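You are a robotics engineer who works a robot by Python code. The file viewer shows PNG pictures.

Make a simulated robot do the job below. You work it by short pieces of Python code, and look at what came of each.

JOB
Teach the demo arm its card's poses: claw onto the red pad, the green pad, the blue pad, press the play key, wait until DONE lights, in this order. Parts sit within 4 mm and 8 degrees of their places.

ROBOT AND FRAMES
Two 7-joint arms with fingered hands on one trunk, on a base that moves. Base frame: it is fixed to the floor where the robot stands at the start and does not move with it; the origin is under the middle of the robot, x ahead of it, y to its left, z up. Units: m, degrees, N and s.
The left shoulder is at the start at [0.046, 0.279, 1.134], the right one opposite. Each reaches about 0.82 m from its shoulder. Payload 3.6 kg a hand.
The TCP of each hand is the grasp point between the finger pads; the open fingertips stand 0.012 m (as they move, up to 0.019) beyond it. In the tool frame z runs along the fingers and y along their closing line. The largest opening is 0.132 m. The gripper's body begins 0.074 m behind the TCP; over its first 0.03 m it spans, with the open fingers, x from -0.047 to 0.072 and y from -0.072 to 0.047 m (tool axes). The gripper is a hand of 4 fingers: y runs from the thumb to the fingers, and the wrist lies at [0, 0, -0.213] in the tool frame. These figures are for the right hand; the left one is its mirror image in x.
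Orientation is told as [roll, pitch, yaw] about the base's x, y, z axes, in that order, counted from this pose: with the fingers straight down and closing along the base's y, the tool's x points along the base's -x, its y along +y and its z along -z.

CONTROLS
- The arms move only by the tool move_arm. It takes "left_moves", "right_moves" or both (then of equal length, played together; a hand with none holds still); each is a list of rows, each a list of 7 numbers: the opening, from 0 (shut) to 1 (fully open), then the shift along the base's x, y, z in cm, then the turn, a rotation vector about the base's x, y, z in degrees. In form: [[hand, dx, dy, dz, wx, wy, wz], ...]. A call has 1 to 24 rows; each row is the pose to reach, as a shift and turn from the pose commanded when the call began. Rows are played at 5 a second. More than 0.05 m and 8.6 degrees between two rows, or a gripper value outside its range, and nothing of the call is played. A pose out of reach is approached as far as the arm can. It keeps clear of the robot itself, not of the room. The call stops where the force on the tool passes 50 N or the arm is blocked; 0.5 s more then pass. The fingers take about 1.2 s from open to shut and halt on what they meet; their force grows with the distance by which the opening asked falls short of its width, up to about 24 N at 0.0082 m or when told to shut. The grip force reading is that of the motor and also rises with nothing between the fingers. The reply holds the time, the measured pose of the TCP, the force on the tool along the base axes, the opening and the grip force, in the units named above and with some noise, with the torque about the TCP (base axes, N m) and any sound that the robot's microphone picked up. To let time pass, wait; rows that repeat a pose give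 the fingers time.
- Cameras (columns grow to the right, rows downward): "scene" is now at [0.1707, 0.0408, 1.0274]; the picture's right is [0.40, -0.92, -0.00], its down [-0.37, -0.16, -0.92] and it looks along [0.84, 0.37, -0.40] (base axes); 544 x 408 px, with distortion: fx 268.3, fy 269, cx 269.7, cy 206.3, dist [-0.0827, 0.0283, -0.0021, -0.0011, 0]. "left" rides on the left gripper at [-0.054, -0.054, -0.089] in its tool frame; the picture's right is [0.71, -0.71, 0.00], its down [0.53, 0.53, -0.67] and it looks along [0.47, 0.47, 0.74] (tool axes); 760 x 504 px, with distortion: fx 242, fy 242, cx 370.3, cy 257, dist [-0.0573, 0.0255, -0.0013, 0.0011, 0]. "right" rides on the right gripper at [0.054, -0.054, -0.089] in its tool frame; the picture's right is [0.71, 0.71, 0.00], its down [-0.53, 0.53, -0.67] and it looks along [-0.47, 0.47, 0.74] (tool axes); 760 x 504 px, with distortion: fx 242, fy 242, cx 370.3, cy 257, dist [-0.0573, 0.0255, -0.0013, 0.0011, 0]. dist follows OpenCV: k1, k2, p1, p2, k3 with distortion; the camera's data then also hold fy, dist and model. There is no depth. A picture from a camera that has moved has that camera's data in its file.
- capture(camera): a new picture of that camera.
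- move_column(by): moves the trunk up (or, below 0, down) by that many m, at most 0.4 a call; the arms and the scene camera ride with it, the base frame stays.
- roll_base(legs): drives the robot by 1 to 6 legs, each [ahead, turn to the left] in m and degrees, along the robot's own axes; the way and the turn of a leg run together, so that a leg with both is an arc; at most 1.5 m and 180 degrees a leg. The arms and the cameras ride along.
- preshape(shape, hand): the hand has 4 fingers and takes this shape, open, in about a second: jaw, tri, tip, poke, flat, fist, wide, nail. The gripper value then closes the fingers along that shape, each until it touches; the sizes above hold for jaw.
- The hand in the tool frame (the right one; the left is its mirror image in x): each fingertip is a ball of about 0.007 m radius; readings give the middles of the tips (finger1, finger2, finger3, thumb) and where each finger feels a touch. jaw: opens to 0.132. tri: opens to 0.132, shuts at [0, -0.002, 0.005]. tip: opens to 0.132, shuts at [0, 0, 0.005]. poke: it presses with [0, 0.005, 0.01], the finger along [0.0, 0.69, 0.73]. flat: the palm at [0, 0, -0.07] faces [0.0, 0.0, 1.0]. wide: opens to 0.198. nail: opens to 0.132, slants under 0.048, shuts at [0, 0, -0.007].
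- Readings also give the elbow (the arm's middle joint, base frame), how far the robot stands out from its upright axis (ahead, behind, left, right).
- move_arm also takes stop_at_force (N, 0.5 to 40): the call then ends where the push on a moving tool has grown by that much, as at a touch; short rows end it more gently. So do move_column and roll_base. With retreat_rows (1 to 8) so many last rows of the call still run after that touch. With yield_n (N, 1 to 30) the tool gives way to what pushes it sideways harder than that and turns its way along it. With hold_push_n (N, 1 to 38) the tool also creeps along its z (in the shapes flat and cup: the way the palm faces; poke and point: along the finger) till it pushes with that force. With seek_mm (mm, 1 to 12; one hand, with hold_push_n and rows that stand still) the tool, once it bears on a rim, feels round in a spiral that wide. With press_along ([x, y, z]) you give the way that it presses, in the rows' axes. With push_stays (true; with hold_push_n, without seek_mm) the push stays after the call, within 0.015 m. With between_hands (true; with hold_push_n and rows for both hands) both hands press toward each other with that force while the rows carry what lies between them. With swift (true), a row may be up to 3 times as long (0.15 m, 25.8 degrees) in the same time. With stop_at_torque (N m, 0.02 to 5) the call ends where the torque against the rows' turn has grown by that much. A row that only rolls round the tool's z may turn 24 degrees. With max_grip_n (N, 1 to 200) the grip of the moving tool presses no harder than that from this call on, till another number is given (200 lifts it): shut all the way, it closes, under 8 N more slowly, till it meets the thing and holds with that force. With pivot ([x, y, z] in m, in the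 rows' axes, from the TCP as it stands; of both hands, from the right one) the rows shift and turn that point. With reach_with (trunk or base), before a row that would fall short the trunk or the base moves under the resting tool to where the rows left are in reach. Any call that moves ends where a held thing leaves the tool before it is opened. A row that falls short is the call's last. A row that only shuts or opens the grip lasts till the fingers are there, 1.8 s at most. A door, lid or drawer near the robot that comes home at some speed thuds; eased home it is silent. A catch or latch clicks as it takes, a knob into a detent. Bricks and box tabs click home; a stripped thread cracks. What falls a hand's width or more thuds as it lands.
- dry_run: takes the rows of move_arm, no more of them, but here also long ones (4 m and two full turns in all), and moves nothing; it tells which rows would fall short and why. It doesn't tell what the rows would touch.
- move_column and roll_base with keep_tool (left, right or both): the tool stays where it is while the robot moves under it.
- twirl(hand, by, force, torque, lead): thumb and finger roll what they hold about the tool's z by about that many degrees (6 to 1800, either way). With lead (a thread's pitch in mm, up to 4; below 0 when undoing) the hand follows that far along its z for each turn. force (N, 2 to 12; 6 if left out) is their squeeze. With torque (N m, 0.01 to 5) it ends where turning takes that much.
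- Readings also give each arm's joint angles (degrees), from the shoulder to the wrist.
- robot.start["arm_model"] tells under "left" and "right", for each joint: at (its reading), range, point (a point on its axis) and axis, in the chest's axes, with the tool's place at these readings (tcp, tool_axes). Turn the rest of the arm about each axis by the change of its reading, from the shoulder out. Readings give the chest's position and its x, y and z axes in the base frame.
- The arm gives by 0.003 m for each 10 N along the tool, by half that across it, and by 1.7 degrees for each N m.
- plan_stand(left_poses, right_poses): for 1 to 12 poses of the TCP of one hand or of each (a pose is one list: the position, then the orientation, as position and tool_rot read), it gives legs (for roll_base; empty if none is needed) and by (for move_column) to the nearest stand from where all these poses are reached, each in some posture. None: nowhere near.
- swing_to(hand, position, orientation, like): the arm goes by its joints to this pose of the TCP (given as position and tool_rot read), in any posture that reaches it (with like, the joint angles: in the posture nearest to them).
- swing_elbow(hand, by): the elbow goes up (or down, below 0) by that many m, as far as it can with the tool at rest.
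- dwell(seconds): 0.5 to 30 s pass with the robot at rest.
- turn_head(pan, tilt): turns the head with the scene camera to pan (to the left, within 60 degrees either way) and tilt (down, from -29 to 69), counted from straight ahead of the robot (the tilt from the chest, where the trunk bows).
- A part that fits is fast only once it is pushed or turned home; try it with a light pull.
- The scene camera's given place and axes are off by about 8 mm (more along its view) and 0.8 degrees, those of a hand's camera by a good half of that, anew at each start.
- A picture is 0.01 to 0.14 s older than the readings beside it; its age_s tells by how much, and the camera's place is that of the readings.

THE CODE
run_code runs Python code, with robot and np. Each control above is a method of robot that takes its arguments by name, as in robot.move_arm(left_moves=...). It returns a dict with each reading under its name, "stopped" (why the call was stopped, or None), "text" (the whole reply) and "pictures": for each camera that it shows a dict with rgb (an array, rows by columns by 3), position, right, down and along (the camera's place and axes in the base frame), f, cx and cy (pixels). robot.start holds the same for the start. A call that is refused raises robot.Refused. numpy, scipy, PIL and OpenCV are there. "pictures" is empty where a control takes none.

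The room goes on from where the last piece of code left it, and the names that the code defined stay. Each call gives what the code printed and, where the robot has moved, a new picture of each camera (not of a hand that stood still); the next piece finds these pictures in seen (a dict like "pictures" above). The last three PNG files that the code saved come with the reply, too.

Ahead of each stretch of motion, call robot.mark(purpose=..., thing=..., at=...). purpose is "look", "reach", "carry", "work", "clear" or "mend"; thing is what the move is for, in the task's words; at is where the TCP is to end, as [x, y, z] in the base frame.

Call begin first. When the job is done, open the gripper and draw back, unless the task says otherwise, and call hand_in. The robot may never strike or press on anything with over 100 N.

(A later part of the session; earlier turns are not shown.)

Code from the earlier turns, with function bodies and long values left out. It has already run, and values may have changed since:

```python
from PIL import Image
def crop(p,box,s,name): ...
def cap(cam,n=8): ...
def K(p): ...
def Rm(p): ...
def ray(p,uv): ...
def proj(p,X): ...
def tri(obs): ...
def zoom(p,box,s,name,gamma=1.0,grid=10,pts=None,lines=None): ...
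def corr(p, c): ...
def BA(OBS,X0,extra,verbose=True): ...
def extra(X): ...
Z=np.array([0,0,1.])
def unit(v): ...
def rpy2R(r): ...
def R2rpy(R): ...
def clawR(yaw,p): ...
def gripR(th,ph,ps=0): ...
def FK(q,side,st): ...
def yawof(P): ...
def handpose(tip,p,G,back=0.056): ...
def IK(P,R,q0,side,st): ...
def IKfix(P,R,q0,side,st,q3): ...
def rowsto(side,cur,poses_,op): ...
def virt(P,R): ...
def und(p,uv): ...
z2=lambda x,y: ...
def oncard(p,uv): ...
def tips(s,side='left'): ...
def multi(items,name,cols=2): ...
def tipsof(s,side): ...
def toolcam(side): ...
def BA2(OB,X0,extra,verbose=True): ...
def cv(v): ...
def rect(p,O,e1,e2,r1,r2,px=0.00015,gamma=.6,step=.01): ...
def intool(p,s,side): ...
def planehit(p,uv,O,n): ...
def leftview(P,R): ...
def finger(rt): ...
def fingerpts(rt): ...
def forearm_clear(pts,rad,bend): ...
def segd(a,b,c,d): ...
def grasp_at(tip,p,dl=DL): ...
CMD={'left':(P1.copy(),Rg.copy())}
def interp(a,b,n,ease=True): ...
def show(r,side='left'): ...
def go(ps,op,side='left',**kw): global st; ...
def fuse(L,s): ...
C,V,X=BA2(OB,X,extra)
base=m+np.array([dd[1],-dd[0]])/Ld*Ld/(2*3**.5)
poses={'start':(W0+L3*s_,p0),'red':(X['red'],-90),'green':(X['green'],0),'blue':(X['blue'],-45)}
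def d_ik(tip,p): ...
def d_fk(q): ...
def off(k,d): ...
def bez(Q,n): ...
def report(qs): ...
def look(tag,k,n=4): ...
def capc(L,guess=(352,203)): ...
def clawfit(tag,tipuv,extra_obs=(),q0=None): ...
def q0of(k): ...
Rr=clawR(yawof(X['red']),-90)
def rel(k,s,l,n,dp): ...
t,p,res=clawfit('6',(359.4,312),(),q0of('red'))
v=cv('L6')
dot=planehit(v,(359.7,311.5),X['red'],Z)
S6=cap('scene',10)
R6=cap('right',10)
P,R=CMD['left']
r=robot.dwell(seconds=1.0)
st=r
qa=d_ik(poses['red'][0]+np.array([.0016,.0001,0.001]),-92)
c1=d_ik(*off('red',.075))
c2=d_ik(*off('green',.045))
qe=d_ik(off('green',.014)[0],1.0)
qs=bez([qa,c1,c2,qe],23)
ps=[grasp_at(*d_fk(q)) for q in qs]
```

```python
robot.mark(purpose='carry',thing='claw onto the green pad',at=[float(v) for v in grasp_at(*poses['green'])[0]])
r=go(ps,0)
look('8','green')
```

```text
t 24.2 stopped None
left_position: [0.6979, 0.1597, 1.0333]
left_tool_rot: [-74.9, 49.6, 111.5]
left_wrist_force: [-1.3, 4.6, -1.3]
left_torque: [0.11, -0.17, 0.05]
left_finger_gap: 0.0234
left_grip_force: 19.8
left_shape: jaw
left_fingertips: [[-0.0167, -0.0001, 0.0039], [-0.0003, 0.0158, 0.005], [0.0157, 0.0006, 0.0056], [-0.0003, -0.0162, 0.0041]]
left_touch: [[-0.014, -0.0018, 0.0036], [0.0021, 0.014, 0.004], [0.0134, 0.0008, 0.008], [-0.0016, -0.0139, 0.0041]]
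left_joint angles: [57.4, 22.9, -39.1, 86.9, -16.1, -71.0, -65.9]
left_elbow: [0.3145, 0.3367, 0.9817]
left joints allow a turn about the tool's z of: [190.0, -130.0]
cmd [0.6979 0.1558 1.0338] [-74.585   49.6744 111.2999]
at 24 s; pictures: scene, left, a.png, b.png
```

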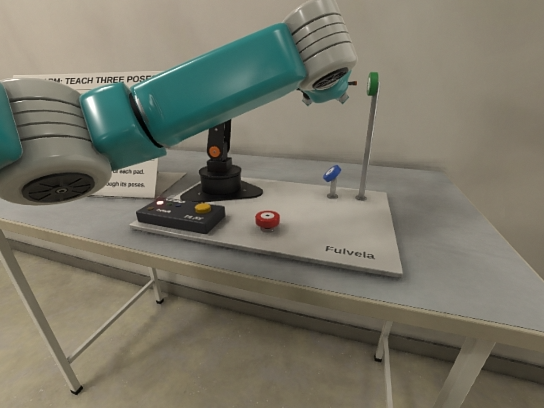

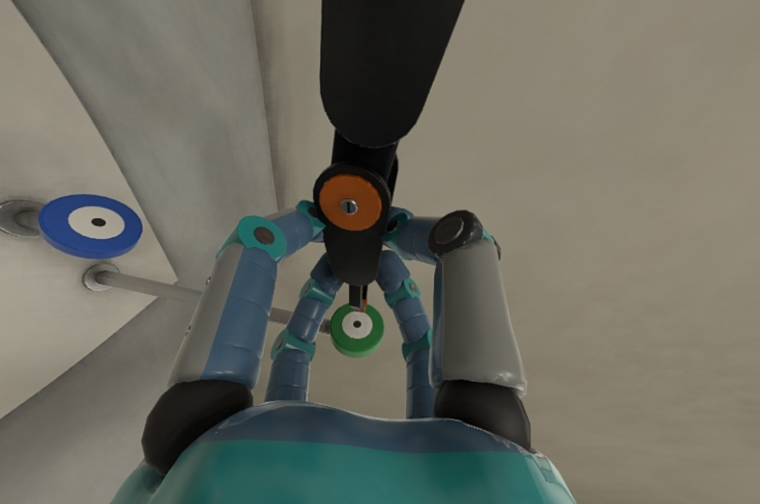

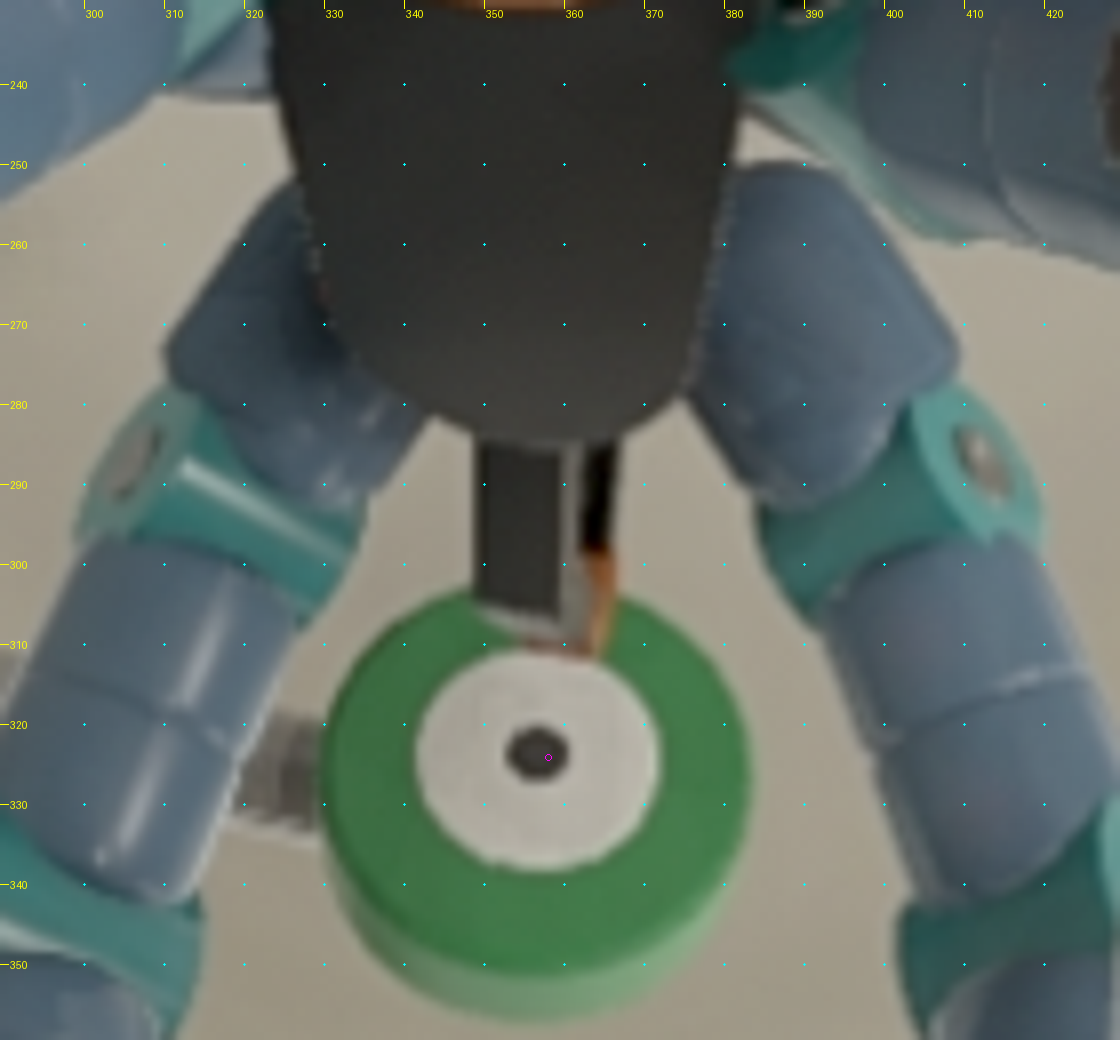

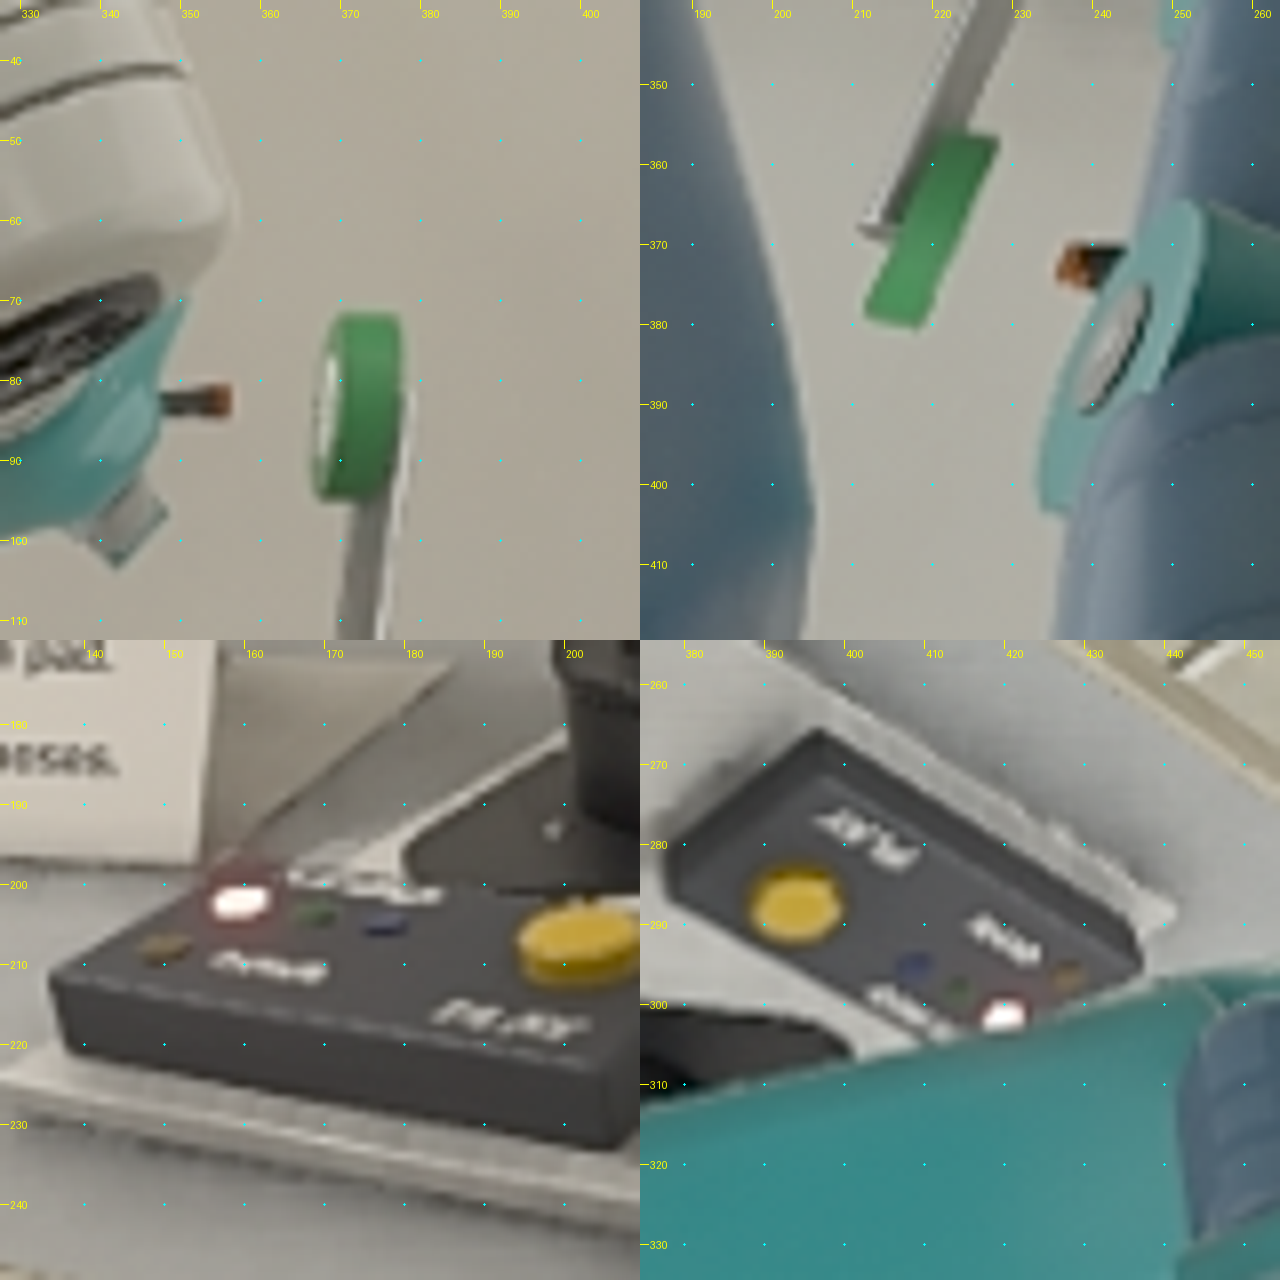

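```python
Rgn=clawR(yawof(X['green']),0)
t,p,res=clawfit('8',(359.4,311.6),(),q0of('green')); print('fit',(t-X['green'])@Rgn*1000,p,res)
dot=planehit(cv('L8'),(356.7,323.7),X['green'],Rgn[:,0]); print('dot by L',(dot-X['green'])@Rgn*1000)
a=planehit(cv('S8'),(356.2,82.6),X['green'],Rgn[:,1]); b=planehit(cv('S8'),(368.3,83.5),X['green'],Rgn[:,1]); print('scene',(a-b)@Rgn*1000,(b-X['green'])@Rgn*1000)
a=planehit(cv('R8'),(236.2,372.3),X['green'],Rgn[:,1]); b=planehit(cv('R8'),(223.4,368.6),X['green'],Rgn[:,1]); print('right',(a-b)@Rgn*1000,(b-X['green'])@Rgn*1000)
print('hand lag',(np.array(st['left_position'])-CMD['left'][0])@Rgn*1000)
```

```text
fit [-19.5308  -0.4645   1.2104] 3.636503598638716 [ 0.  -0.2 -0.   0.3  0.5]
dot by L [-0.      0.1226 -0.9769]
scene [-21.426  -0.      1.149] [ 0.5966  0.     -0.2139]
right [-21.9993  -0.       1.3875] [ 1.8067  0.     -1.45  ]
hand lag [-3.8116  0.9696 -0.4527]
at 24 s; pictures: none, as the robot has not moved
```

```python
ps=[rel('green',s,.3,n,dp) for s,n,dp in((-9,-.6,-.2),(-4,-1.2,-1.4),(0.5,-1.6,-2.2),(4,-1.6,-2.3),(6.5,-1.6,-2.3))]
robot.mark(purpose='carry',thing='claw onto the green pad',at=[float(v) for v in ps[-1][0]])
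r=go(ps,0,stop_at_force=7)
r=robot.dwell(seconds=1.2); show(r); st=r
look('9','green')
```

```text
t 25.7 stopped None
left_position: [0.704, 0.1397, 1.0346]
left_tool_rot: [-75.3, 46.7, 111.4]
left_wrist_force: [-1.5, 4.8, -1.8]
left_torque: [-0.02, -0.22, -0.02]
left_finger_gap: 0.0234
left_grip_force: 19.9
left_shape: jaw
left_fingertips: [[-0.0167, -0.0001, 0.0039], [-0.0003, 0.0158, 0.005], [0.0157, 0.0006, 0.0056], [-0.0003, -0.0162, 0.0041]]
left_touch: [[-0.014, -0.0014, 0.0043], [0.0023, 0.014, 0.0038], [0.0144, 0.0021, 0.0082], [-0.0024, -0.0138, 0.0036]]
left_joint angles: [60.4, 20.1, -40.8, 82.7, -16.8, -72.2, -67.1]
left_elbow: [0.3223, 0.3182, 0.9898]
left joints allow a turn about the tool's z of: [180.0, -130.0]
cmd [0.7029 0.1358 1.0355] [-75.2256  46.4022 110.8812]
t 26.9 stopped None
left_position: [0.704, 0.1397, 1.0346]
left_tool_rot: [-75.3, 46.6, 111.3]
left_wrist_force: [-1.7, 5.4, -1.7]
left_mean force: [-1.57, 5.02, -1.62]
left_torque: [-0.02, -0.24, -0.02]
left_finger_gap: 0.0234
left_grip_force: 20.0
left_shape: jaw
left_fingertips: [[-0.0167, -0.0001, 0.0039], [-0.0003, 0.0158, 0.005], [0.0157, 0.0006, 0.0056], [-0.0003, -0.0162, 0.0041]]
left_touch: [[-0.0144, -0.0024, 0.0036], [0.0022, 0.0137, 0.0037], [0.0145, 0.0019, 0.0077], [-0.002, -0.0135, 0.0039]]
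left_joint angles: [60.4, 20.1, -40.8, 82.7, -16.7, -72.2, -67.2]
left_elbow: [0.3223, 0.3182, 0.9898]
at 27 s; pictures: scene, left, a.png, b.png
```

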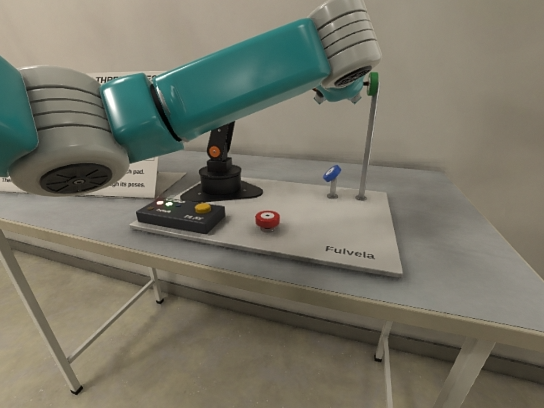

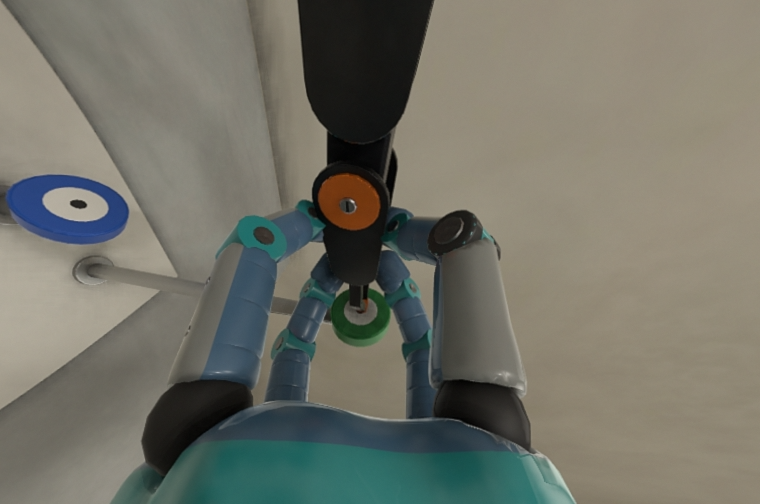

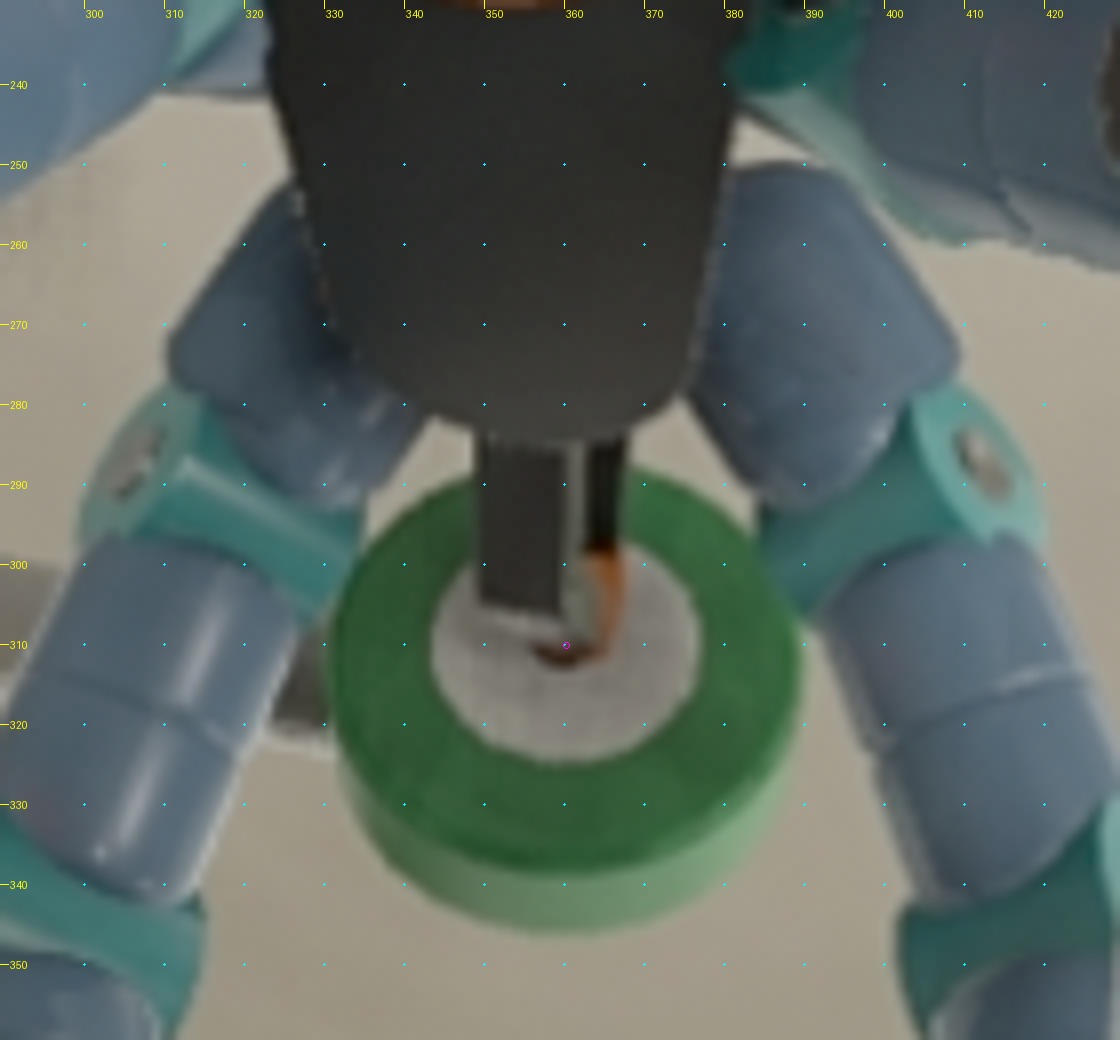

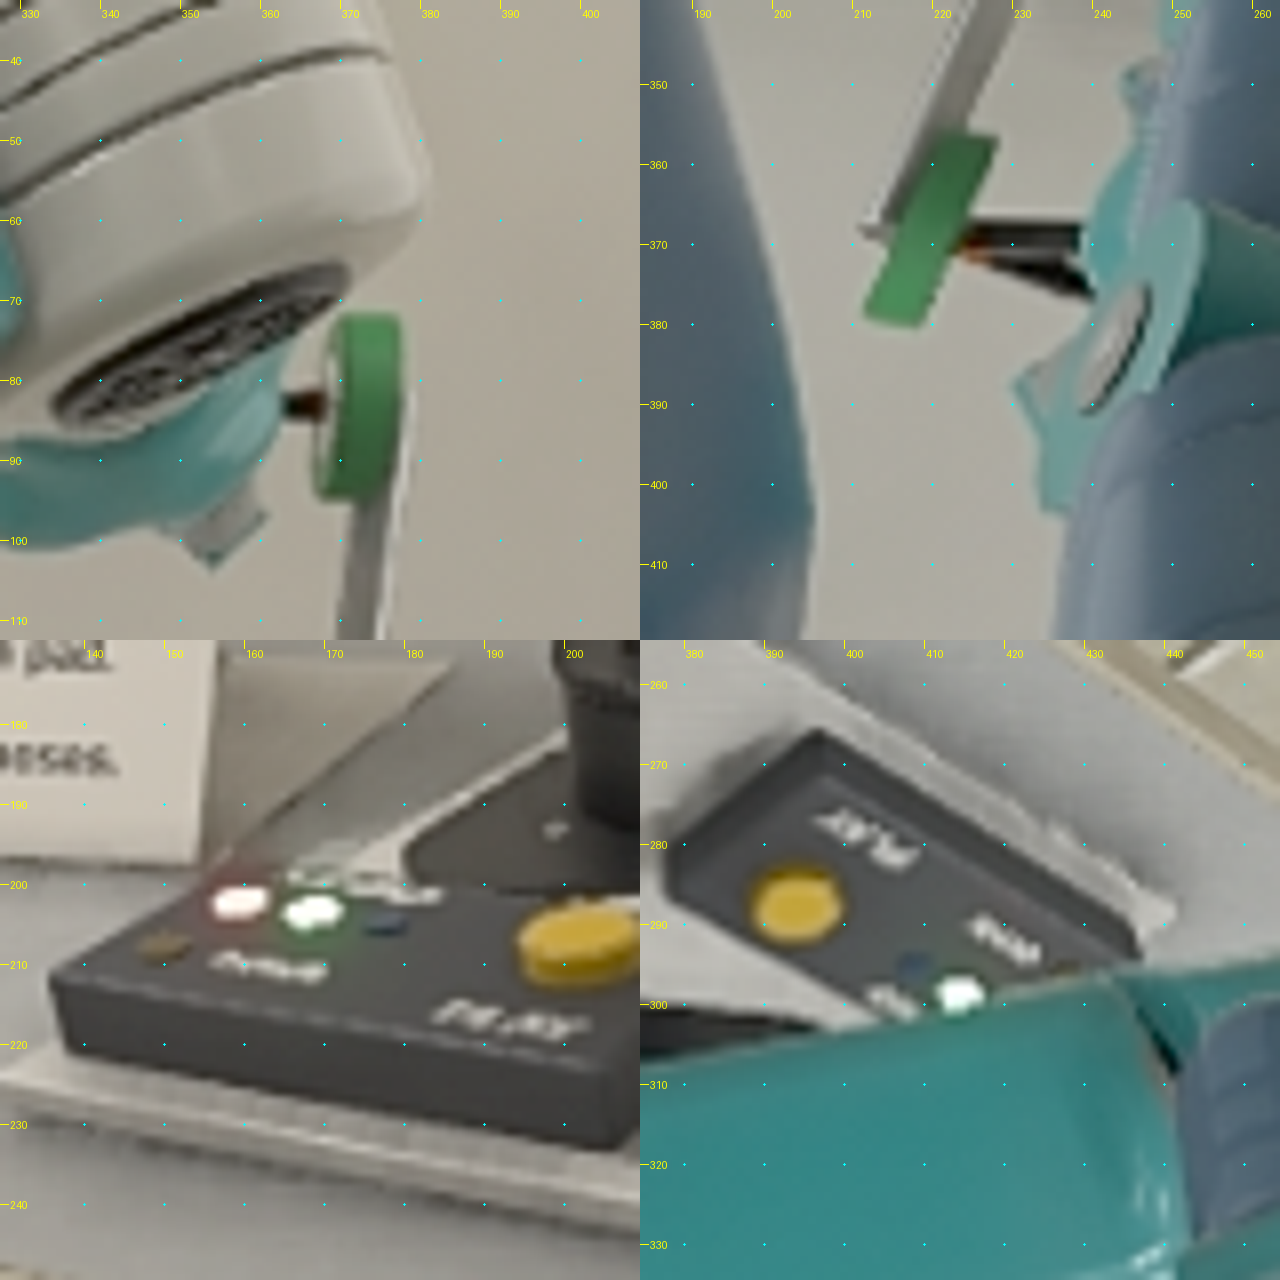

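```python
Rb=clawR(yawof(X['blue']),-45)
ims=[rect(cv(v),X['blue'],Rb[:,1],Rb[:,2],(-.028,.028),(-.028,.028),px=.00014,gamma=.8) for v in('L8','L9','L1')]
Image.fromarray(np.hstack(ims)).save('a.png')
qa=d_ik(poses['green'][0]+Rgn@np.array([6.5,.3,-1.6])/1000,-2.3)
c1=d_ik(off('green',.055)[0],-6)
c2=d_ik(off('blue',.06)[0],-46)
qe=d_ik(poses['blue'][0]+Rb@np.array([-11,0,-1.3])/1000,-47.5)
qs=bez([qa,c1,c2,qe],16); report(qs)
print([round(np.hypot(*(d_fk(q)[0][:2]-base)),3) for q in qs])
ps=[grasp_at(*d_fk(q)) for q in qs]
print(robot.dry_run(left_moves=rowsto('left',CMD['left'],ps,0))['text'])
```

```text
[-76.  73.  -4.  -3.] bend -1 tip [0.722 0.088 1.033] palm [0.614 0.126 1.053] step 6 0.6
[-76.  76.  -4.  -4.] bend 0 tip [0.72  0.095 1.032] palm [0.613 0.133 1.053] step 7 1.1
[-76.  79.  -5.  -6.] bend 1 tip [0.718 0.103 1.028] palm [0.611 0.141 1.051] step 8 1.8
[-76.  82.  -7.  -8.] bend 2 tip [0.716 0.111 1.021] palm [0.609 0.148 1.047] step 9 2.6
[-76.  85.  -9. -12.] bend 3 tip [0.714 0.119 1.011] palm [0.607 0.154 1.04 ] step 10 3.5
[-76.  86. -11. -16.] bend 5 tip [0.712 0.127 0.998] palm [0.606 0.159 1.031] step 12 4.2
[-76.  88. -15. -21.] bend 6 tip [0.71  0.134 0.982] palm [0.605 0.164 1.02 ] step 13 4.7
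[-76.  88. -18. -26.] bend 7 tip [0.709 0.141 0.965] palm [0.604 0.167 1.008] step 13 5.0
[-76.  87. -22. -31.] bend 9 tip [0.707 0.147 0.949] palm [0.604 0.169 0.995] step 13 4.9
[-76.  86. -26. -35.] bend 9 tip [0.706 0.152 0.933] palm [0.604 0.17  0.983] step 12 4.6
[-76.  84. -30. -39.] bend 10 tip [0.705 0.155 0.918] palm [0.604 0.17  0.971] step 11 4.0
[-76.  82. -33. -42.] bend 9 tip [0.705 0.157 0.906] palm [0.604 0.169 0.961] step 10 3.2
[-76.  79. -36. -45.] bend 9 tip [0.705 0.157 0.895] palm [0.604 0.167 0.952] step 9 2.4
[-76.  76. -38. -46.] bend 8 tip [0.705 0.156 0.887] palm [0.605 0.164 0.944] step 8 1.5
[-76.  74. -40. -47.] bend 7 tip [0.706 0.153 0.88 ] palm [0.606 0.161 0.938] step 7 0.8
[-76.  71. -42. -48.] bend 6 tip [0.706 0.151 0.875] palm [0.607 0.158 0.933] step 6 0.3
[np.float64(0.291), np.float64(0.284), np.float64(0.276), np.float64(0.267), np.float64(0.259), np.float64(0.251), np.float64(0.244), np.float64(0.237), np.float64(0.231), np.float64(0.226), np.float64(0.222), np.float64(0.22), np.float64(0.22), np.float64(0.222), np.float64(0.224), np.float64(0.227)]
every row is in reach
left fingertips at the last pose, as now bent (base frame): [[0.69, 0.203, 0.917], [0.693, 0.186, 0.901], [0.701, 0.172, 0.917], [0.697, 0.189, 0.933]]
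at 27 s; pictures: scene, a.png
```

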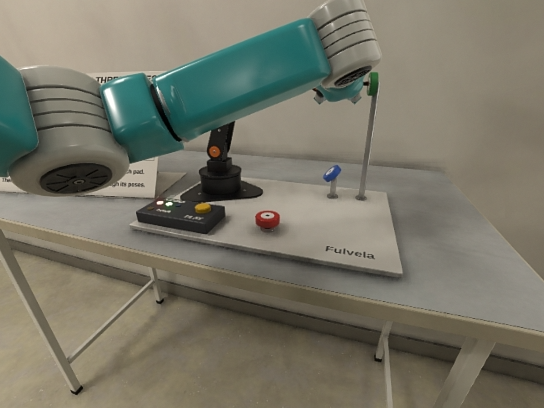

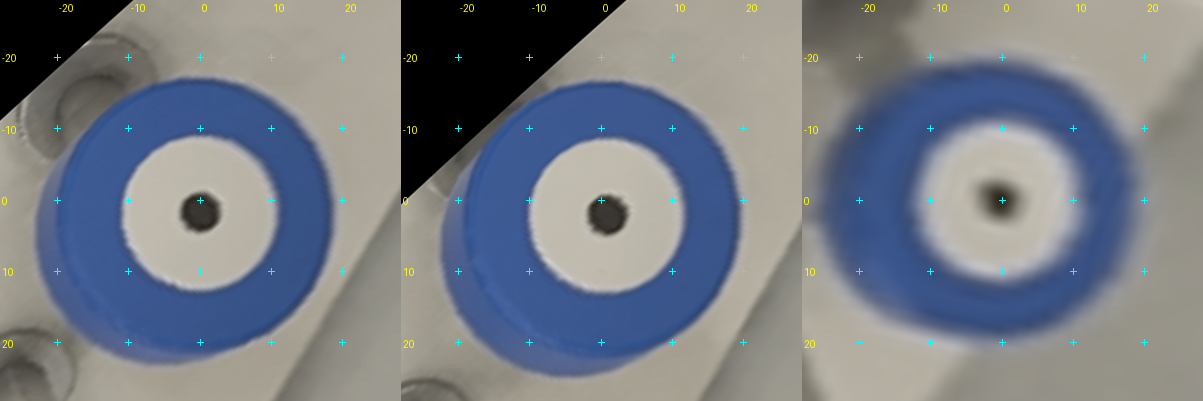

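```python
robot.mark(purpose='carry',thing='claw onto the blue pad',at=[float(v) for v in grasp_at(*poses['blue'])[0]])
r=go(ps,0)
look('10','blue')
```

```text
t 30.6 stopped None
left_position: [0.6913, 0.1884, 0.9181]
left_tool_rot: [-80.5, 1.4, 108.8]
left_wrist_force: [0.3, 4.5, 1.6]
left_torque: [0.08, -0.12, -0.16]
left_finger_gap: 0.0236
left_grip_force: 19.9
left_shape: jaw
left_fingertips: [[-0.0167, -0.0001, 0.0039], [0.0004, 0.0157, 0.0044], [0.0157, 0.0006, 0.0056], [-0.0003, -0.0162, 0.0041]]
left_touch: [[-0.0143, -0.002, 0.0032], [0.001, 0.0147, 0.0037], [0.0136, 0.0023, 0.0069], [-0.0024, -0.0134, 0.0044]]
left_joint angles: [57.3, 25.7, -59.2, 77.4, -20.9, -74.6, -89.5]
left_elbow: [0.3124, 0.344, 0.9811]
left joints allow a turn about the tool's z of: [140.0, -210.0]
cmd [0.6908 0.1861 0.9178] [-80.3434   1.4246 108.6488]
at 31 s; pictures: scene, left, a.png, b.png
```

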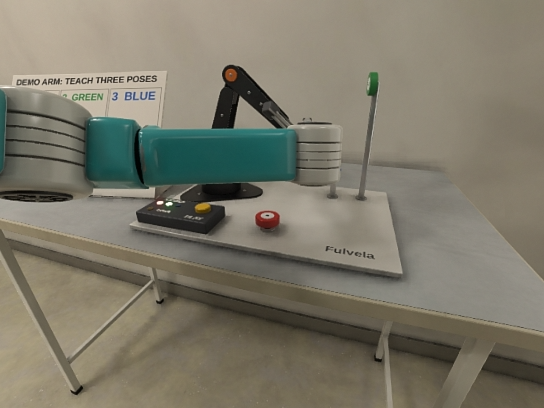

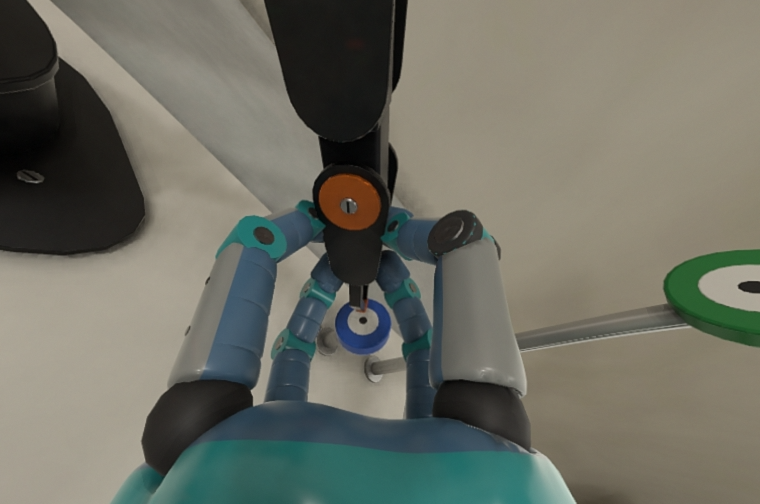

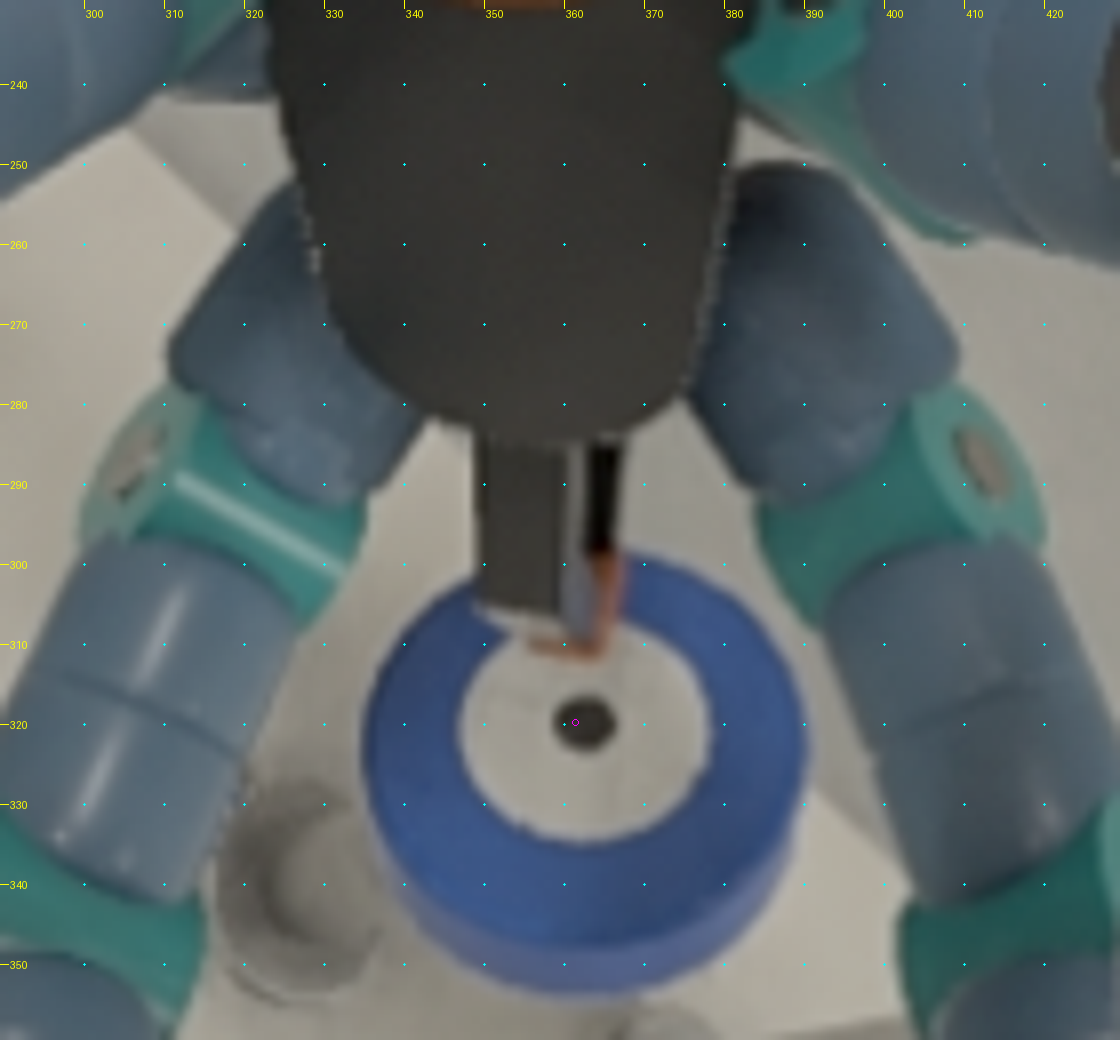

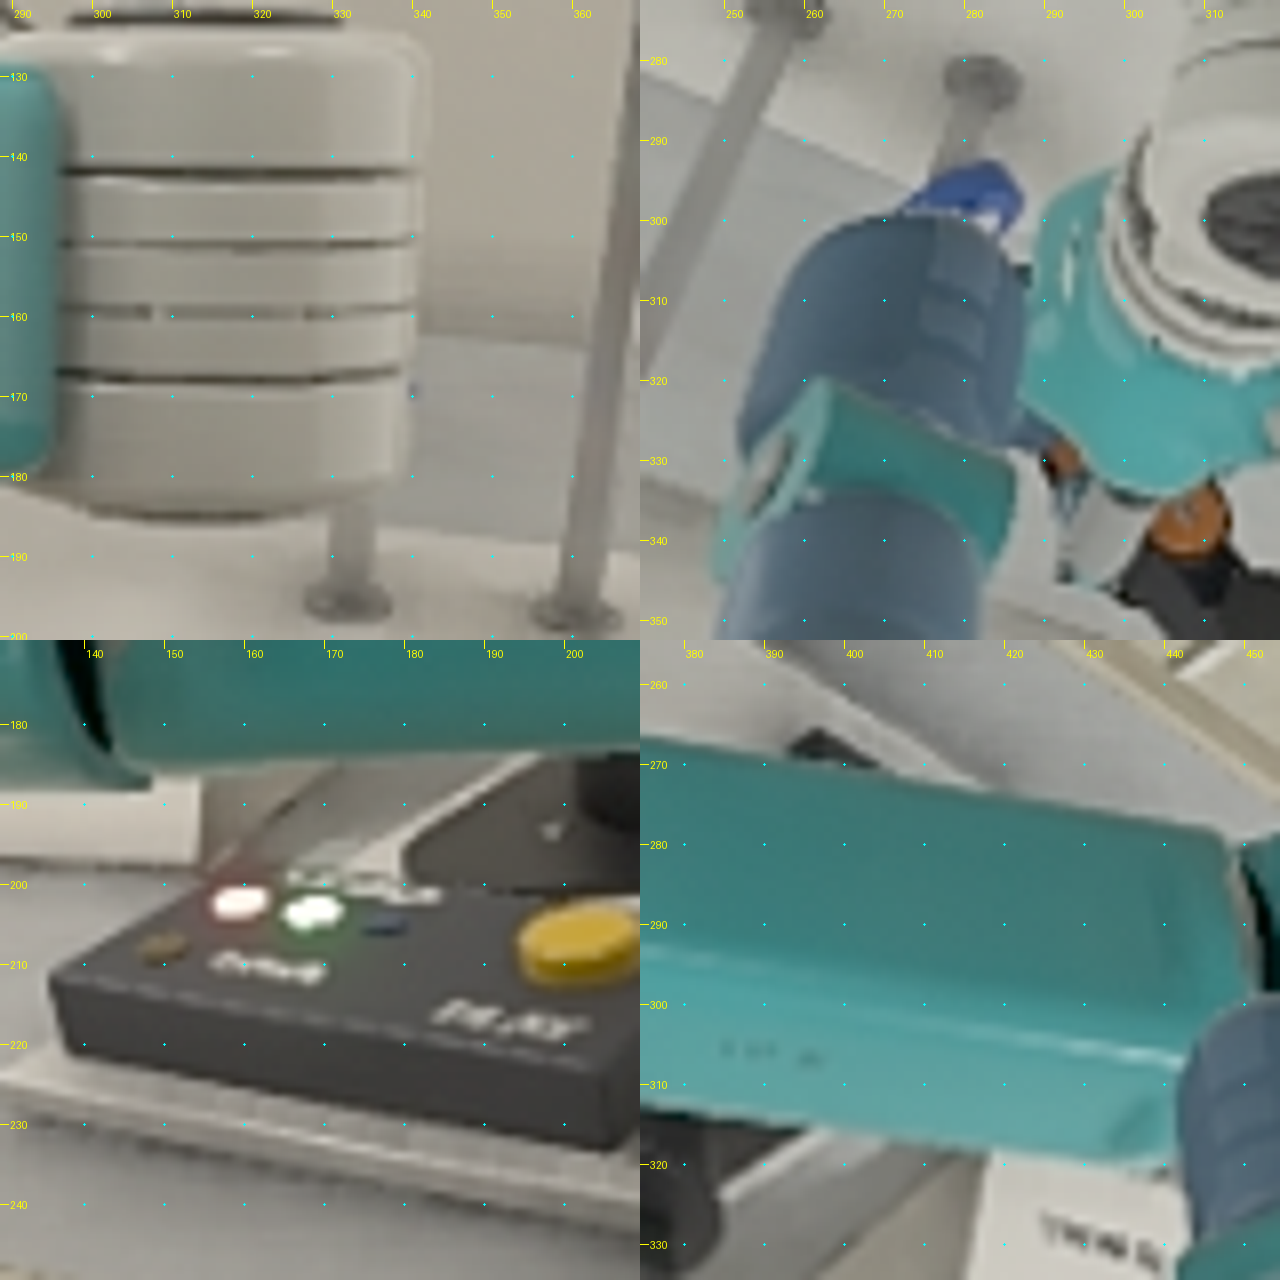

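```python
def padw(L,c):
    a=L['rgb'].astype(float); sat=a.max(2)-a.min(2)
    m=((sat<38)&(a.min(2)>95)).astype(np.uint8); return m
t,p,res=clawfit('10',(359.9,311.7),(),q0of('blue')); print('fit',(t-X['blue'])@Rb*1000,p,res)
t9,p9,res=clawfit('9',(360,311.6),(),q0of('green')); print('green fit',(t9-X['green'])@Rgn*1000,p9,res)
dot=planehit(cv('L10'),(362.5,319.9),X['blue'],Rb[:,0]); print('dot by L',(dot-X['blue'])@Rb*1000)
# depth from apparent pad width
v9=cv('L9');v10=cv('L10'); d9=(X['green']-v9['position'])@v9['along']
def campt(v,uv,d): o,r_=ray(v,uv); c=Rm(v).T@r_; return c/c[2]*d
for w in (55.3,55.6,55.9):
    print(w,(Rm(v10)@(campt(v10,(362.5,319.9),d9*59.4/w)-campt(v9,(360.1,309.3),d9)))@Rb*1000)
```

```text
fit [-13.1163  -0.3762   0.2618] -44.42013111859338 [-0.1  0.4  0.1 -0.4 -0.7]
green fit [1.4223 1.1983 0.688 ] 1.152625499915757 [-0.   0.   0.  -0.  -0.1]
dot by L [-0.      0.1172  0.6909]
55.3 [14.9515  1.3306  1.3054]
55.6 [14.1544  0.8778  1.3974]
55.9 [13.3658  0.4298  1.4884]
at 31 s; pictures: none, as the robot has not moved
```

```python
ps=[rel('blue',s,l,n,-2.7) for s,l,n in((-6,.2,-.8),(-2,.5,-.2),(1.5,.6,0),(3.3,.6,0))]
robot.mark(purpose='carry',thing='claw onto the blue pad',at=[float(v) for v in ps[-1][0]])
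r=go(ps,0,stop_at_force=7)
r=robot.dwell(seconds=1.2); show(r); st=r
look('11','blue')
```

```text
t 31.9 stopped None
left_position: [0.6934, 0.1775, 0.9085]
left_tool_rot: [-80.6, 1.2, 108.7]
left_wrist_force: [-0.6, 4.7, 0.8]
left_torque: [0.06, -0.13, -0.15]
left_finger_gap: 0.0239
left_grip_force: 20.2
left_shape: jaw
left_fingertips: [[-0.0167, -0.0001, 0.0039], [0.0004, 0.0157, 0.0044], [0.0157, 0.0006, 0.0056], [-0.0003, -0.0162, 0.0041]]
left_touch: [[-0.0141, -0.0026, 0.0042], [0.0018, 0.0138, 0.0041], [0.0147, 0.002, 0.007], [-0.0018, -0.0144, 0.0043]]
left_joint angles: [57.7, 23.2, -60.0, 73.7, -22.2, -73.8, -88.2]
left_elbow: [0.3116, 0.3345, 0.9772]
left joints allow a turn about the tool's z of: [140.0, -220.0]
cmd [0.6939 0.1753 0.9088] [-80.3608   1.2253 108.7929]
t 33.1 stopped None
left_position: [0.6934, 0.1774, 0.9085]
left_tool_rot: [-80.5, 1.1, 108.7]
left_wrist_force: [0.1, 5.1, 1.9]
left_mean force: [-0.36, 4.08, 1.6]
left_torque: [0.04, -0.09, -0.12]
left_finger_gap: 0.0239
left_grip_force: 19.1
left_shape: jaw
left_fingertips: [[-0.0167, -0.0001, 0.0039], [0.0004, 0.0157, 0.0044], [0.0157, 0.0006, 0.0056], [-0.0003, -0.0162, 0.0041]]
left_touch: [[-0.0144, -0.0024, 0.0044], [0.0021, 0.0137, 0.0039], [0.0137, 0.0022, 0.0067], [-0.0022, -0.014, 0.0047]]
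left_joint angles: [57.7, 23.2, -60.0, 73.7, -22.2, -73.8, -88.2]
left_elbow: [0.3116, 0.3345, 0.9772]
at 33 s; pictures: scene, left, a.png, b.png
```

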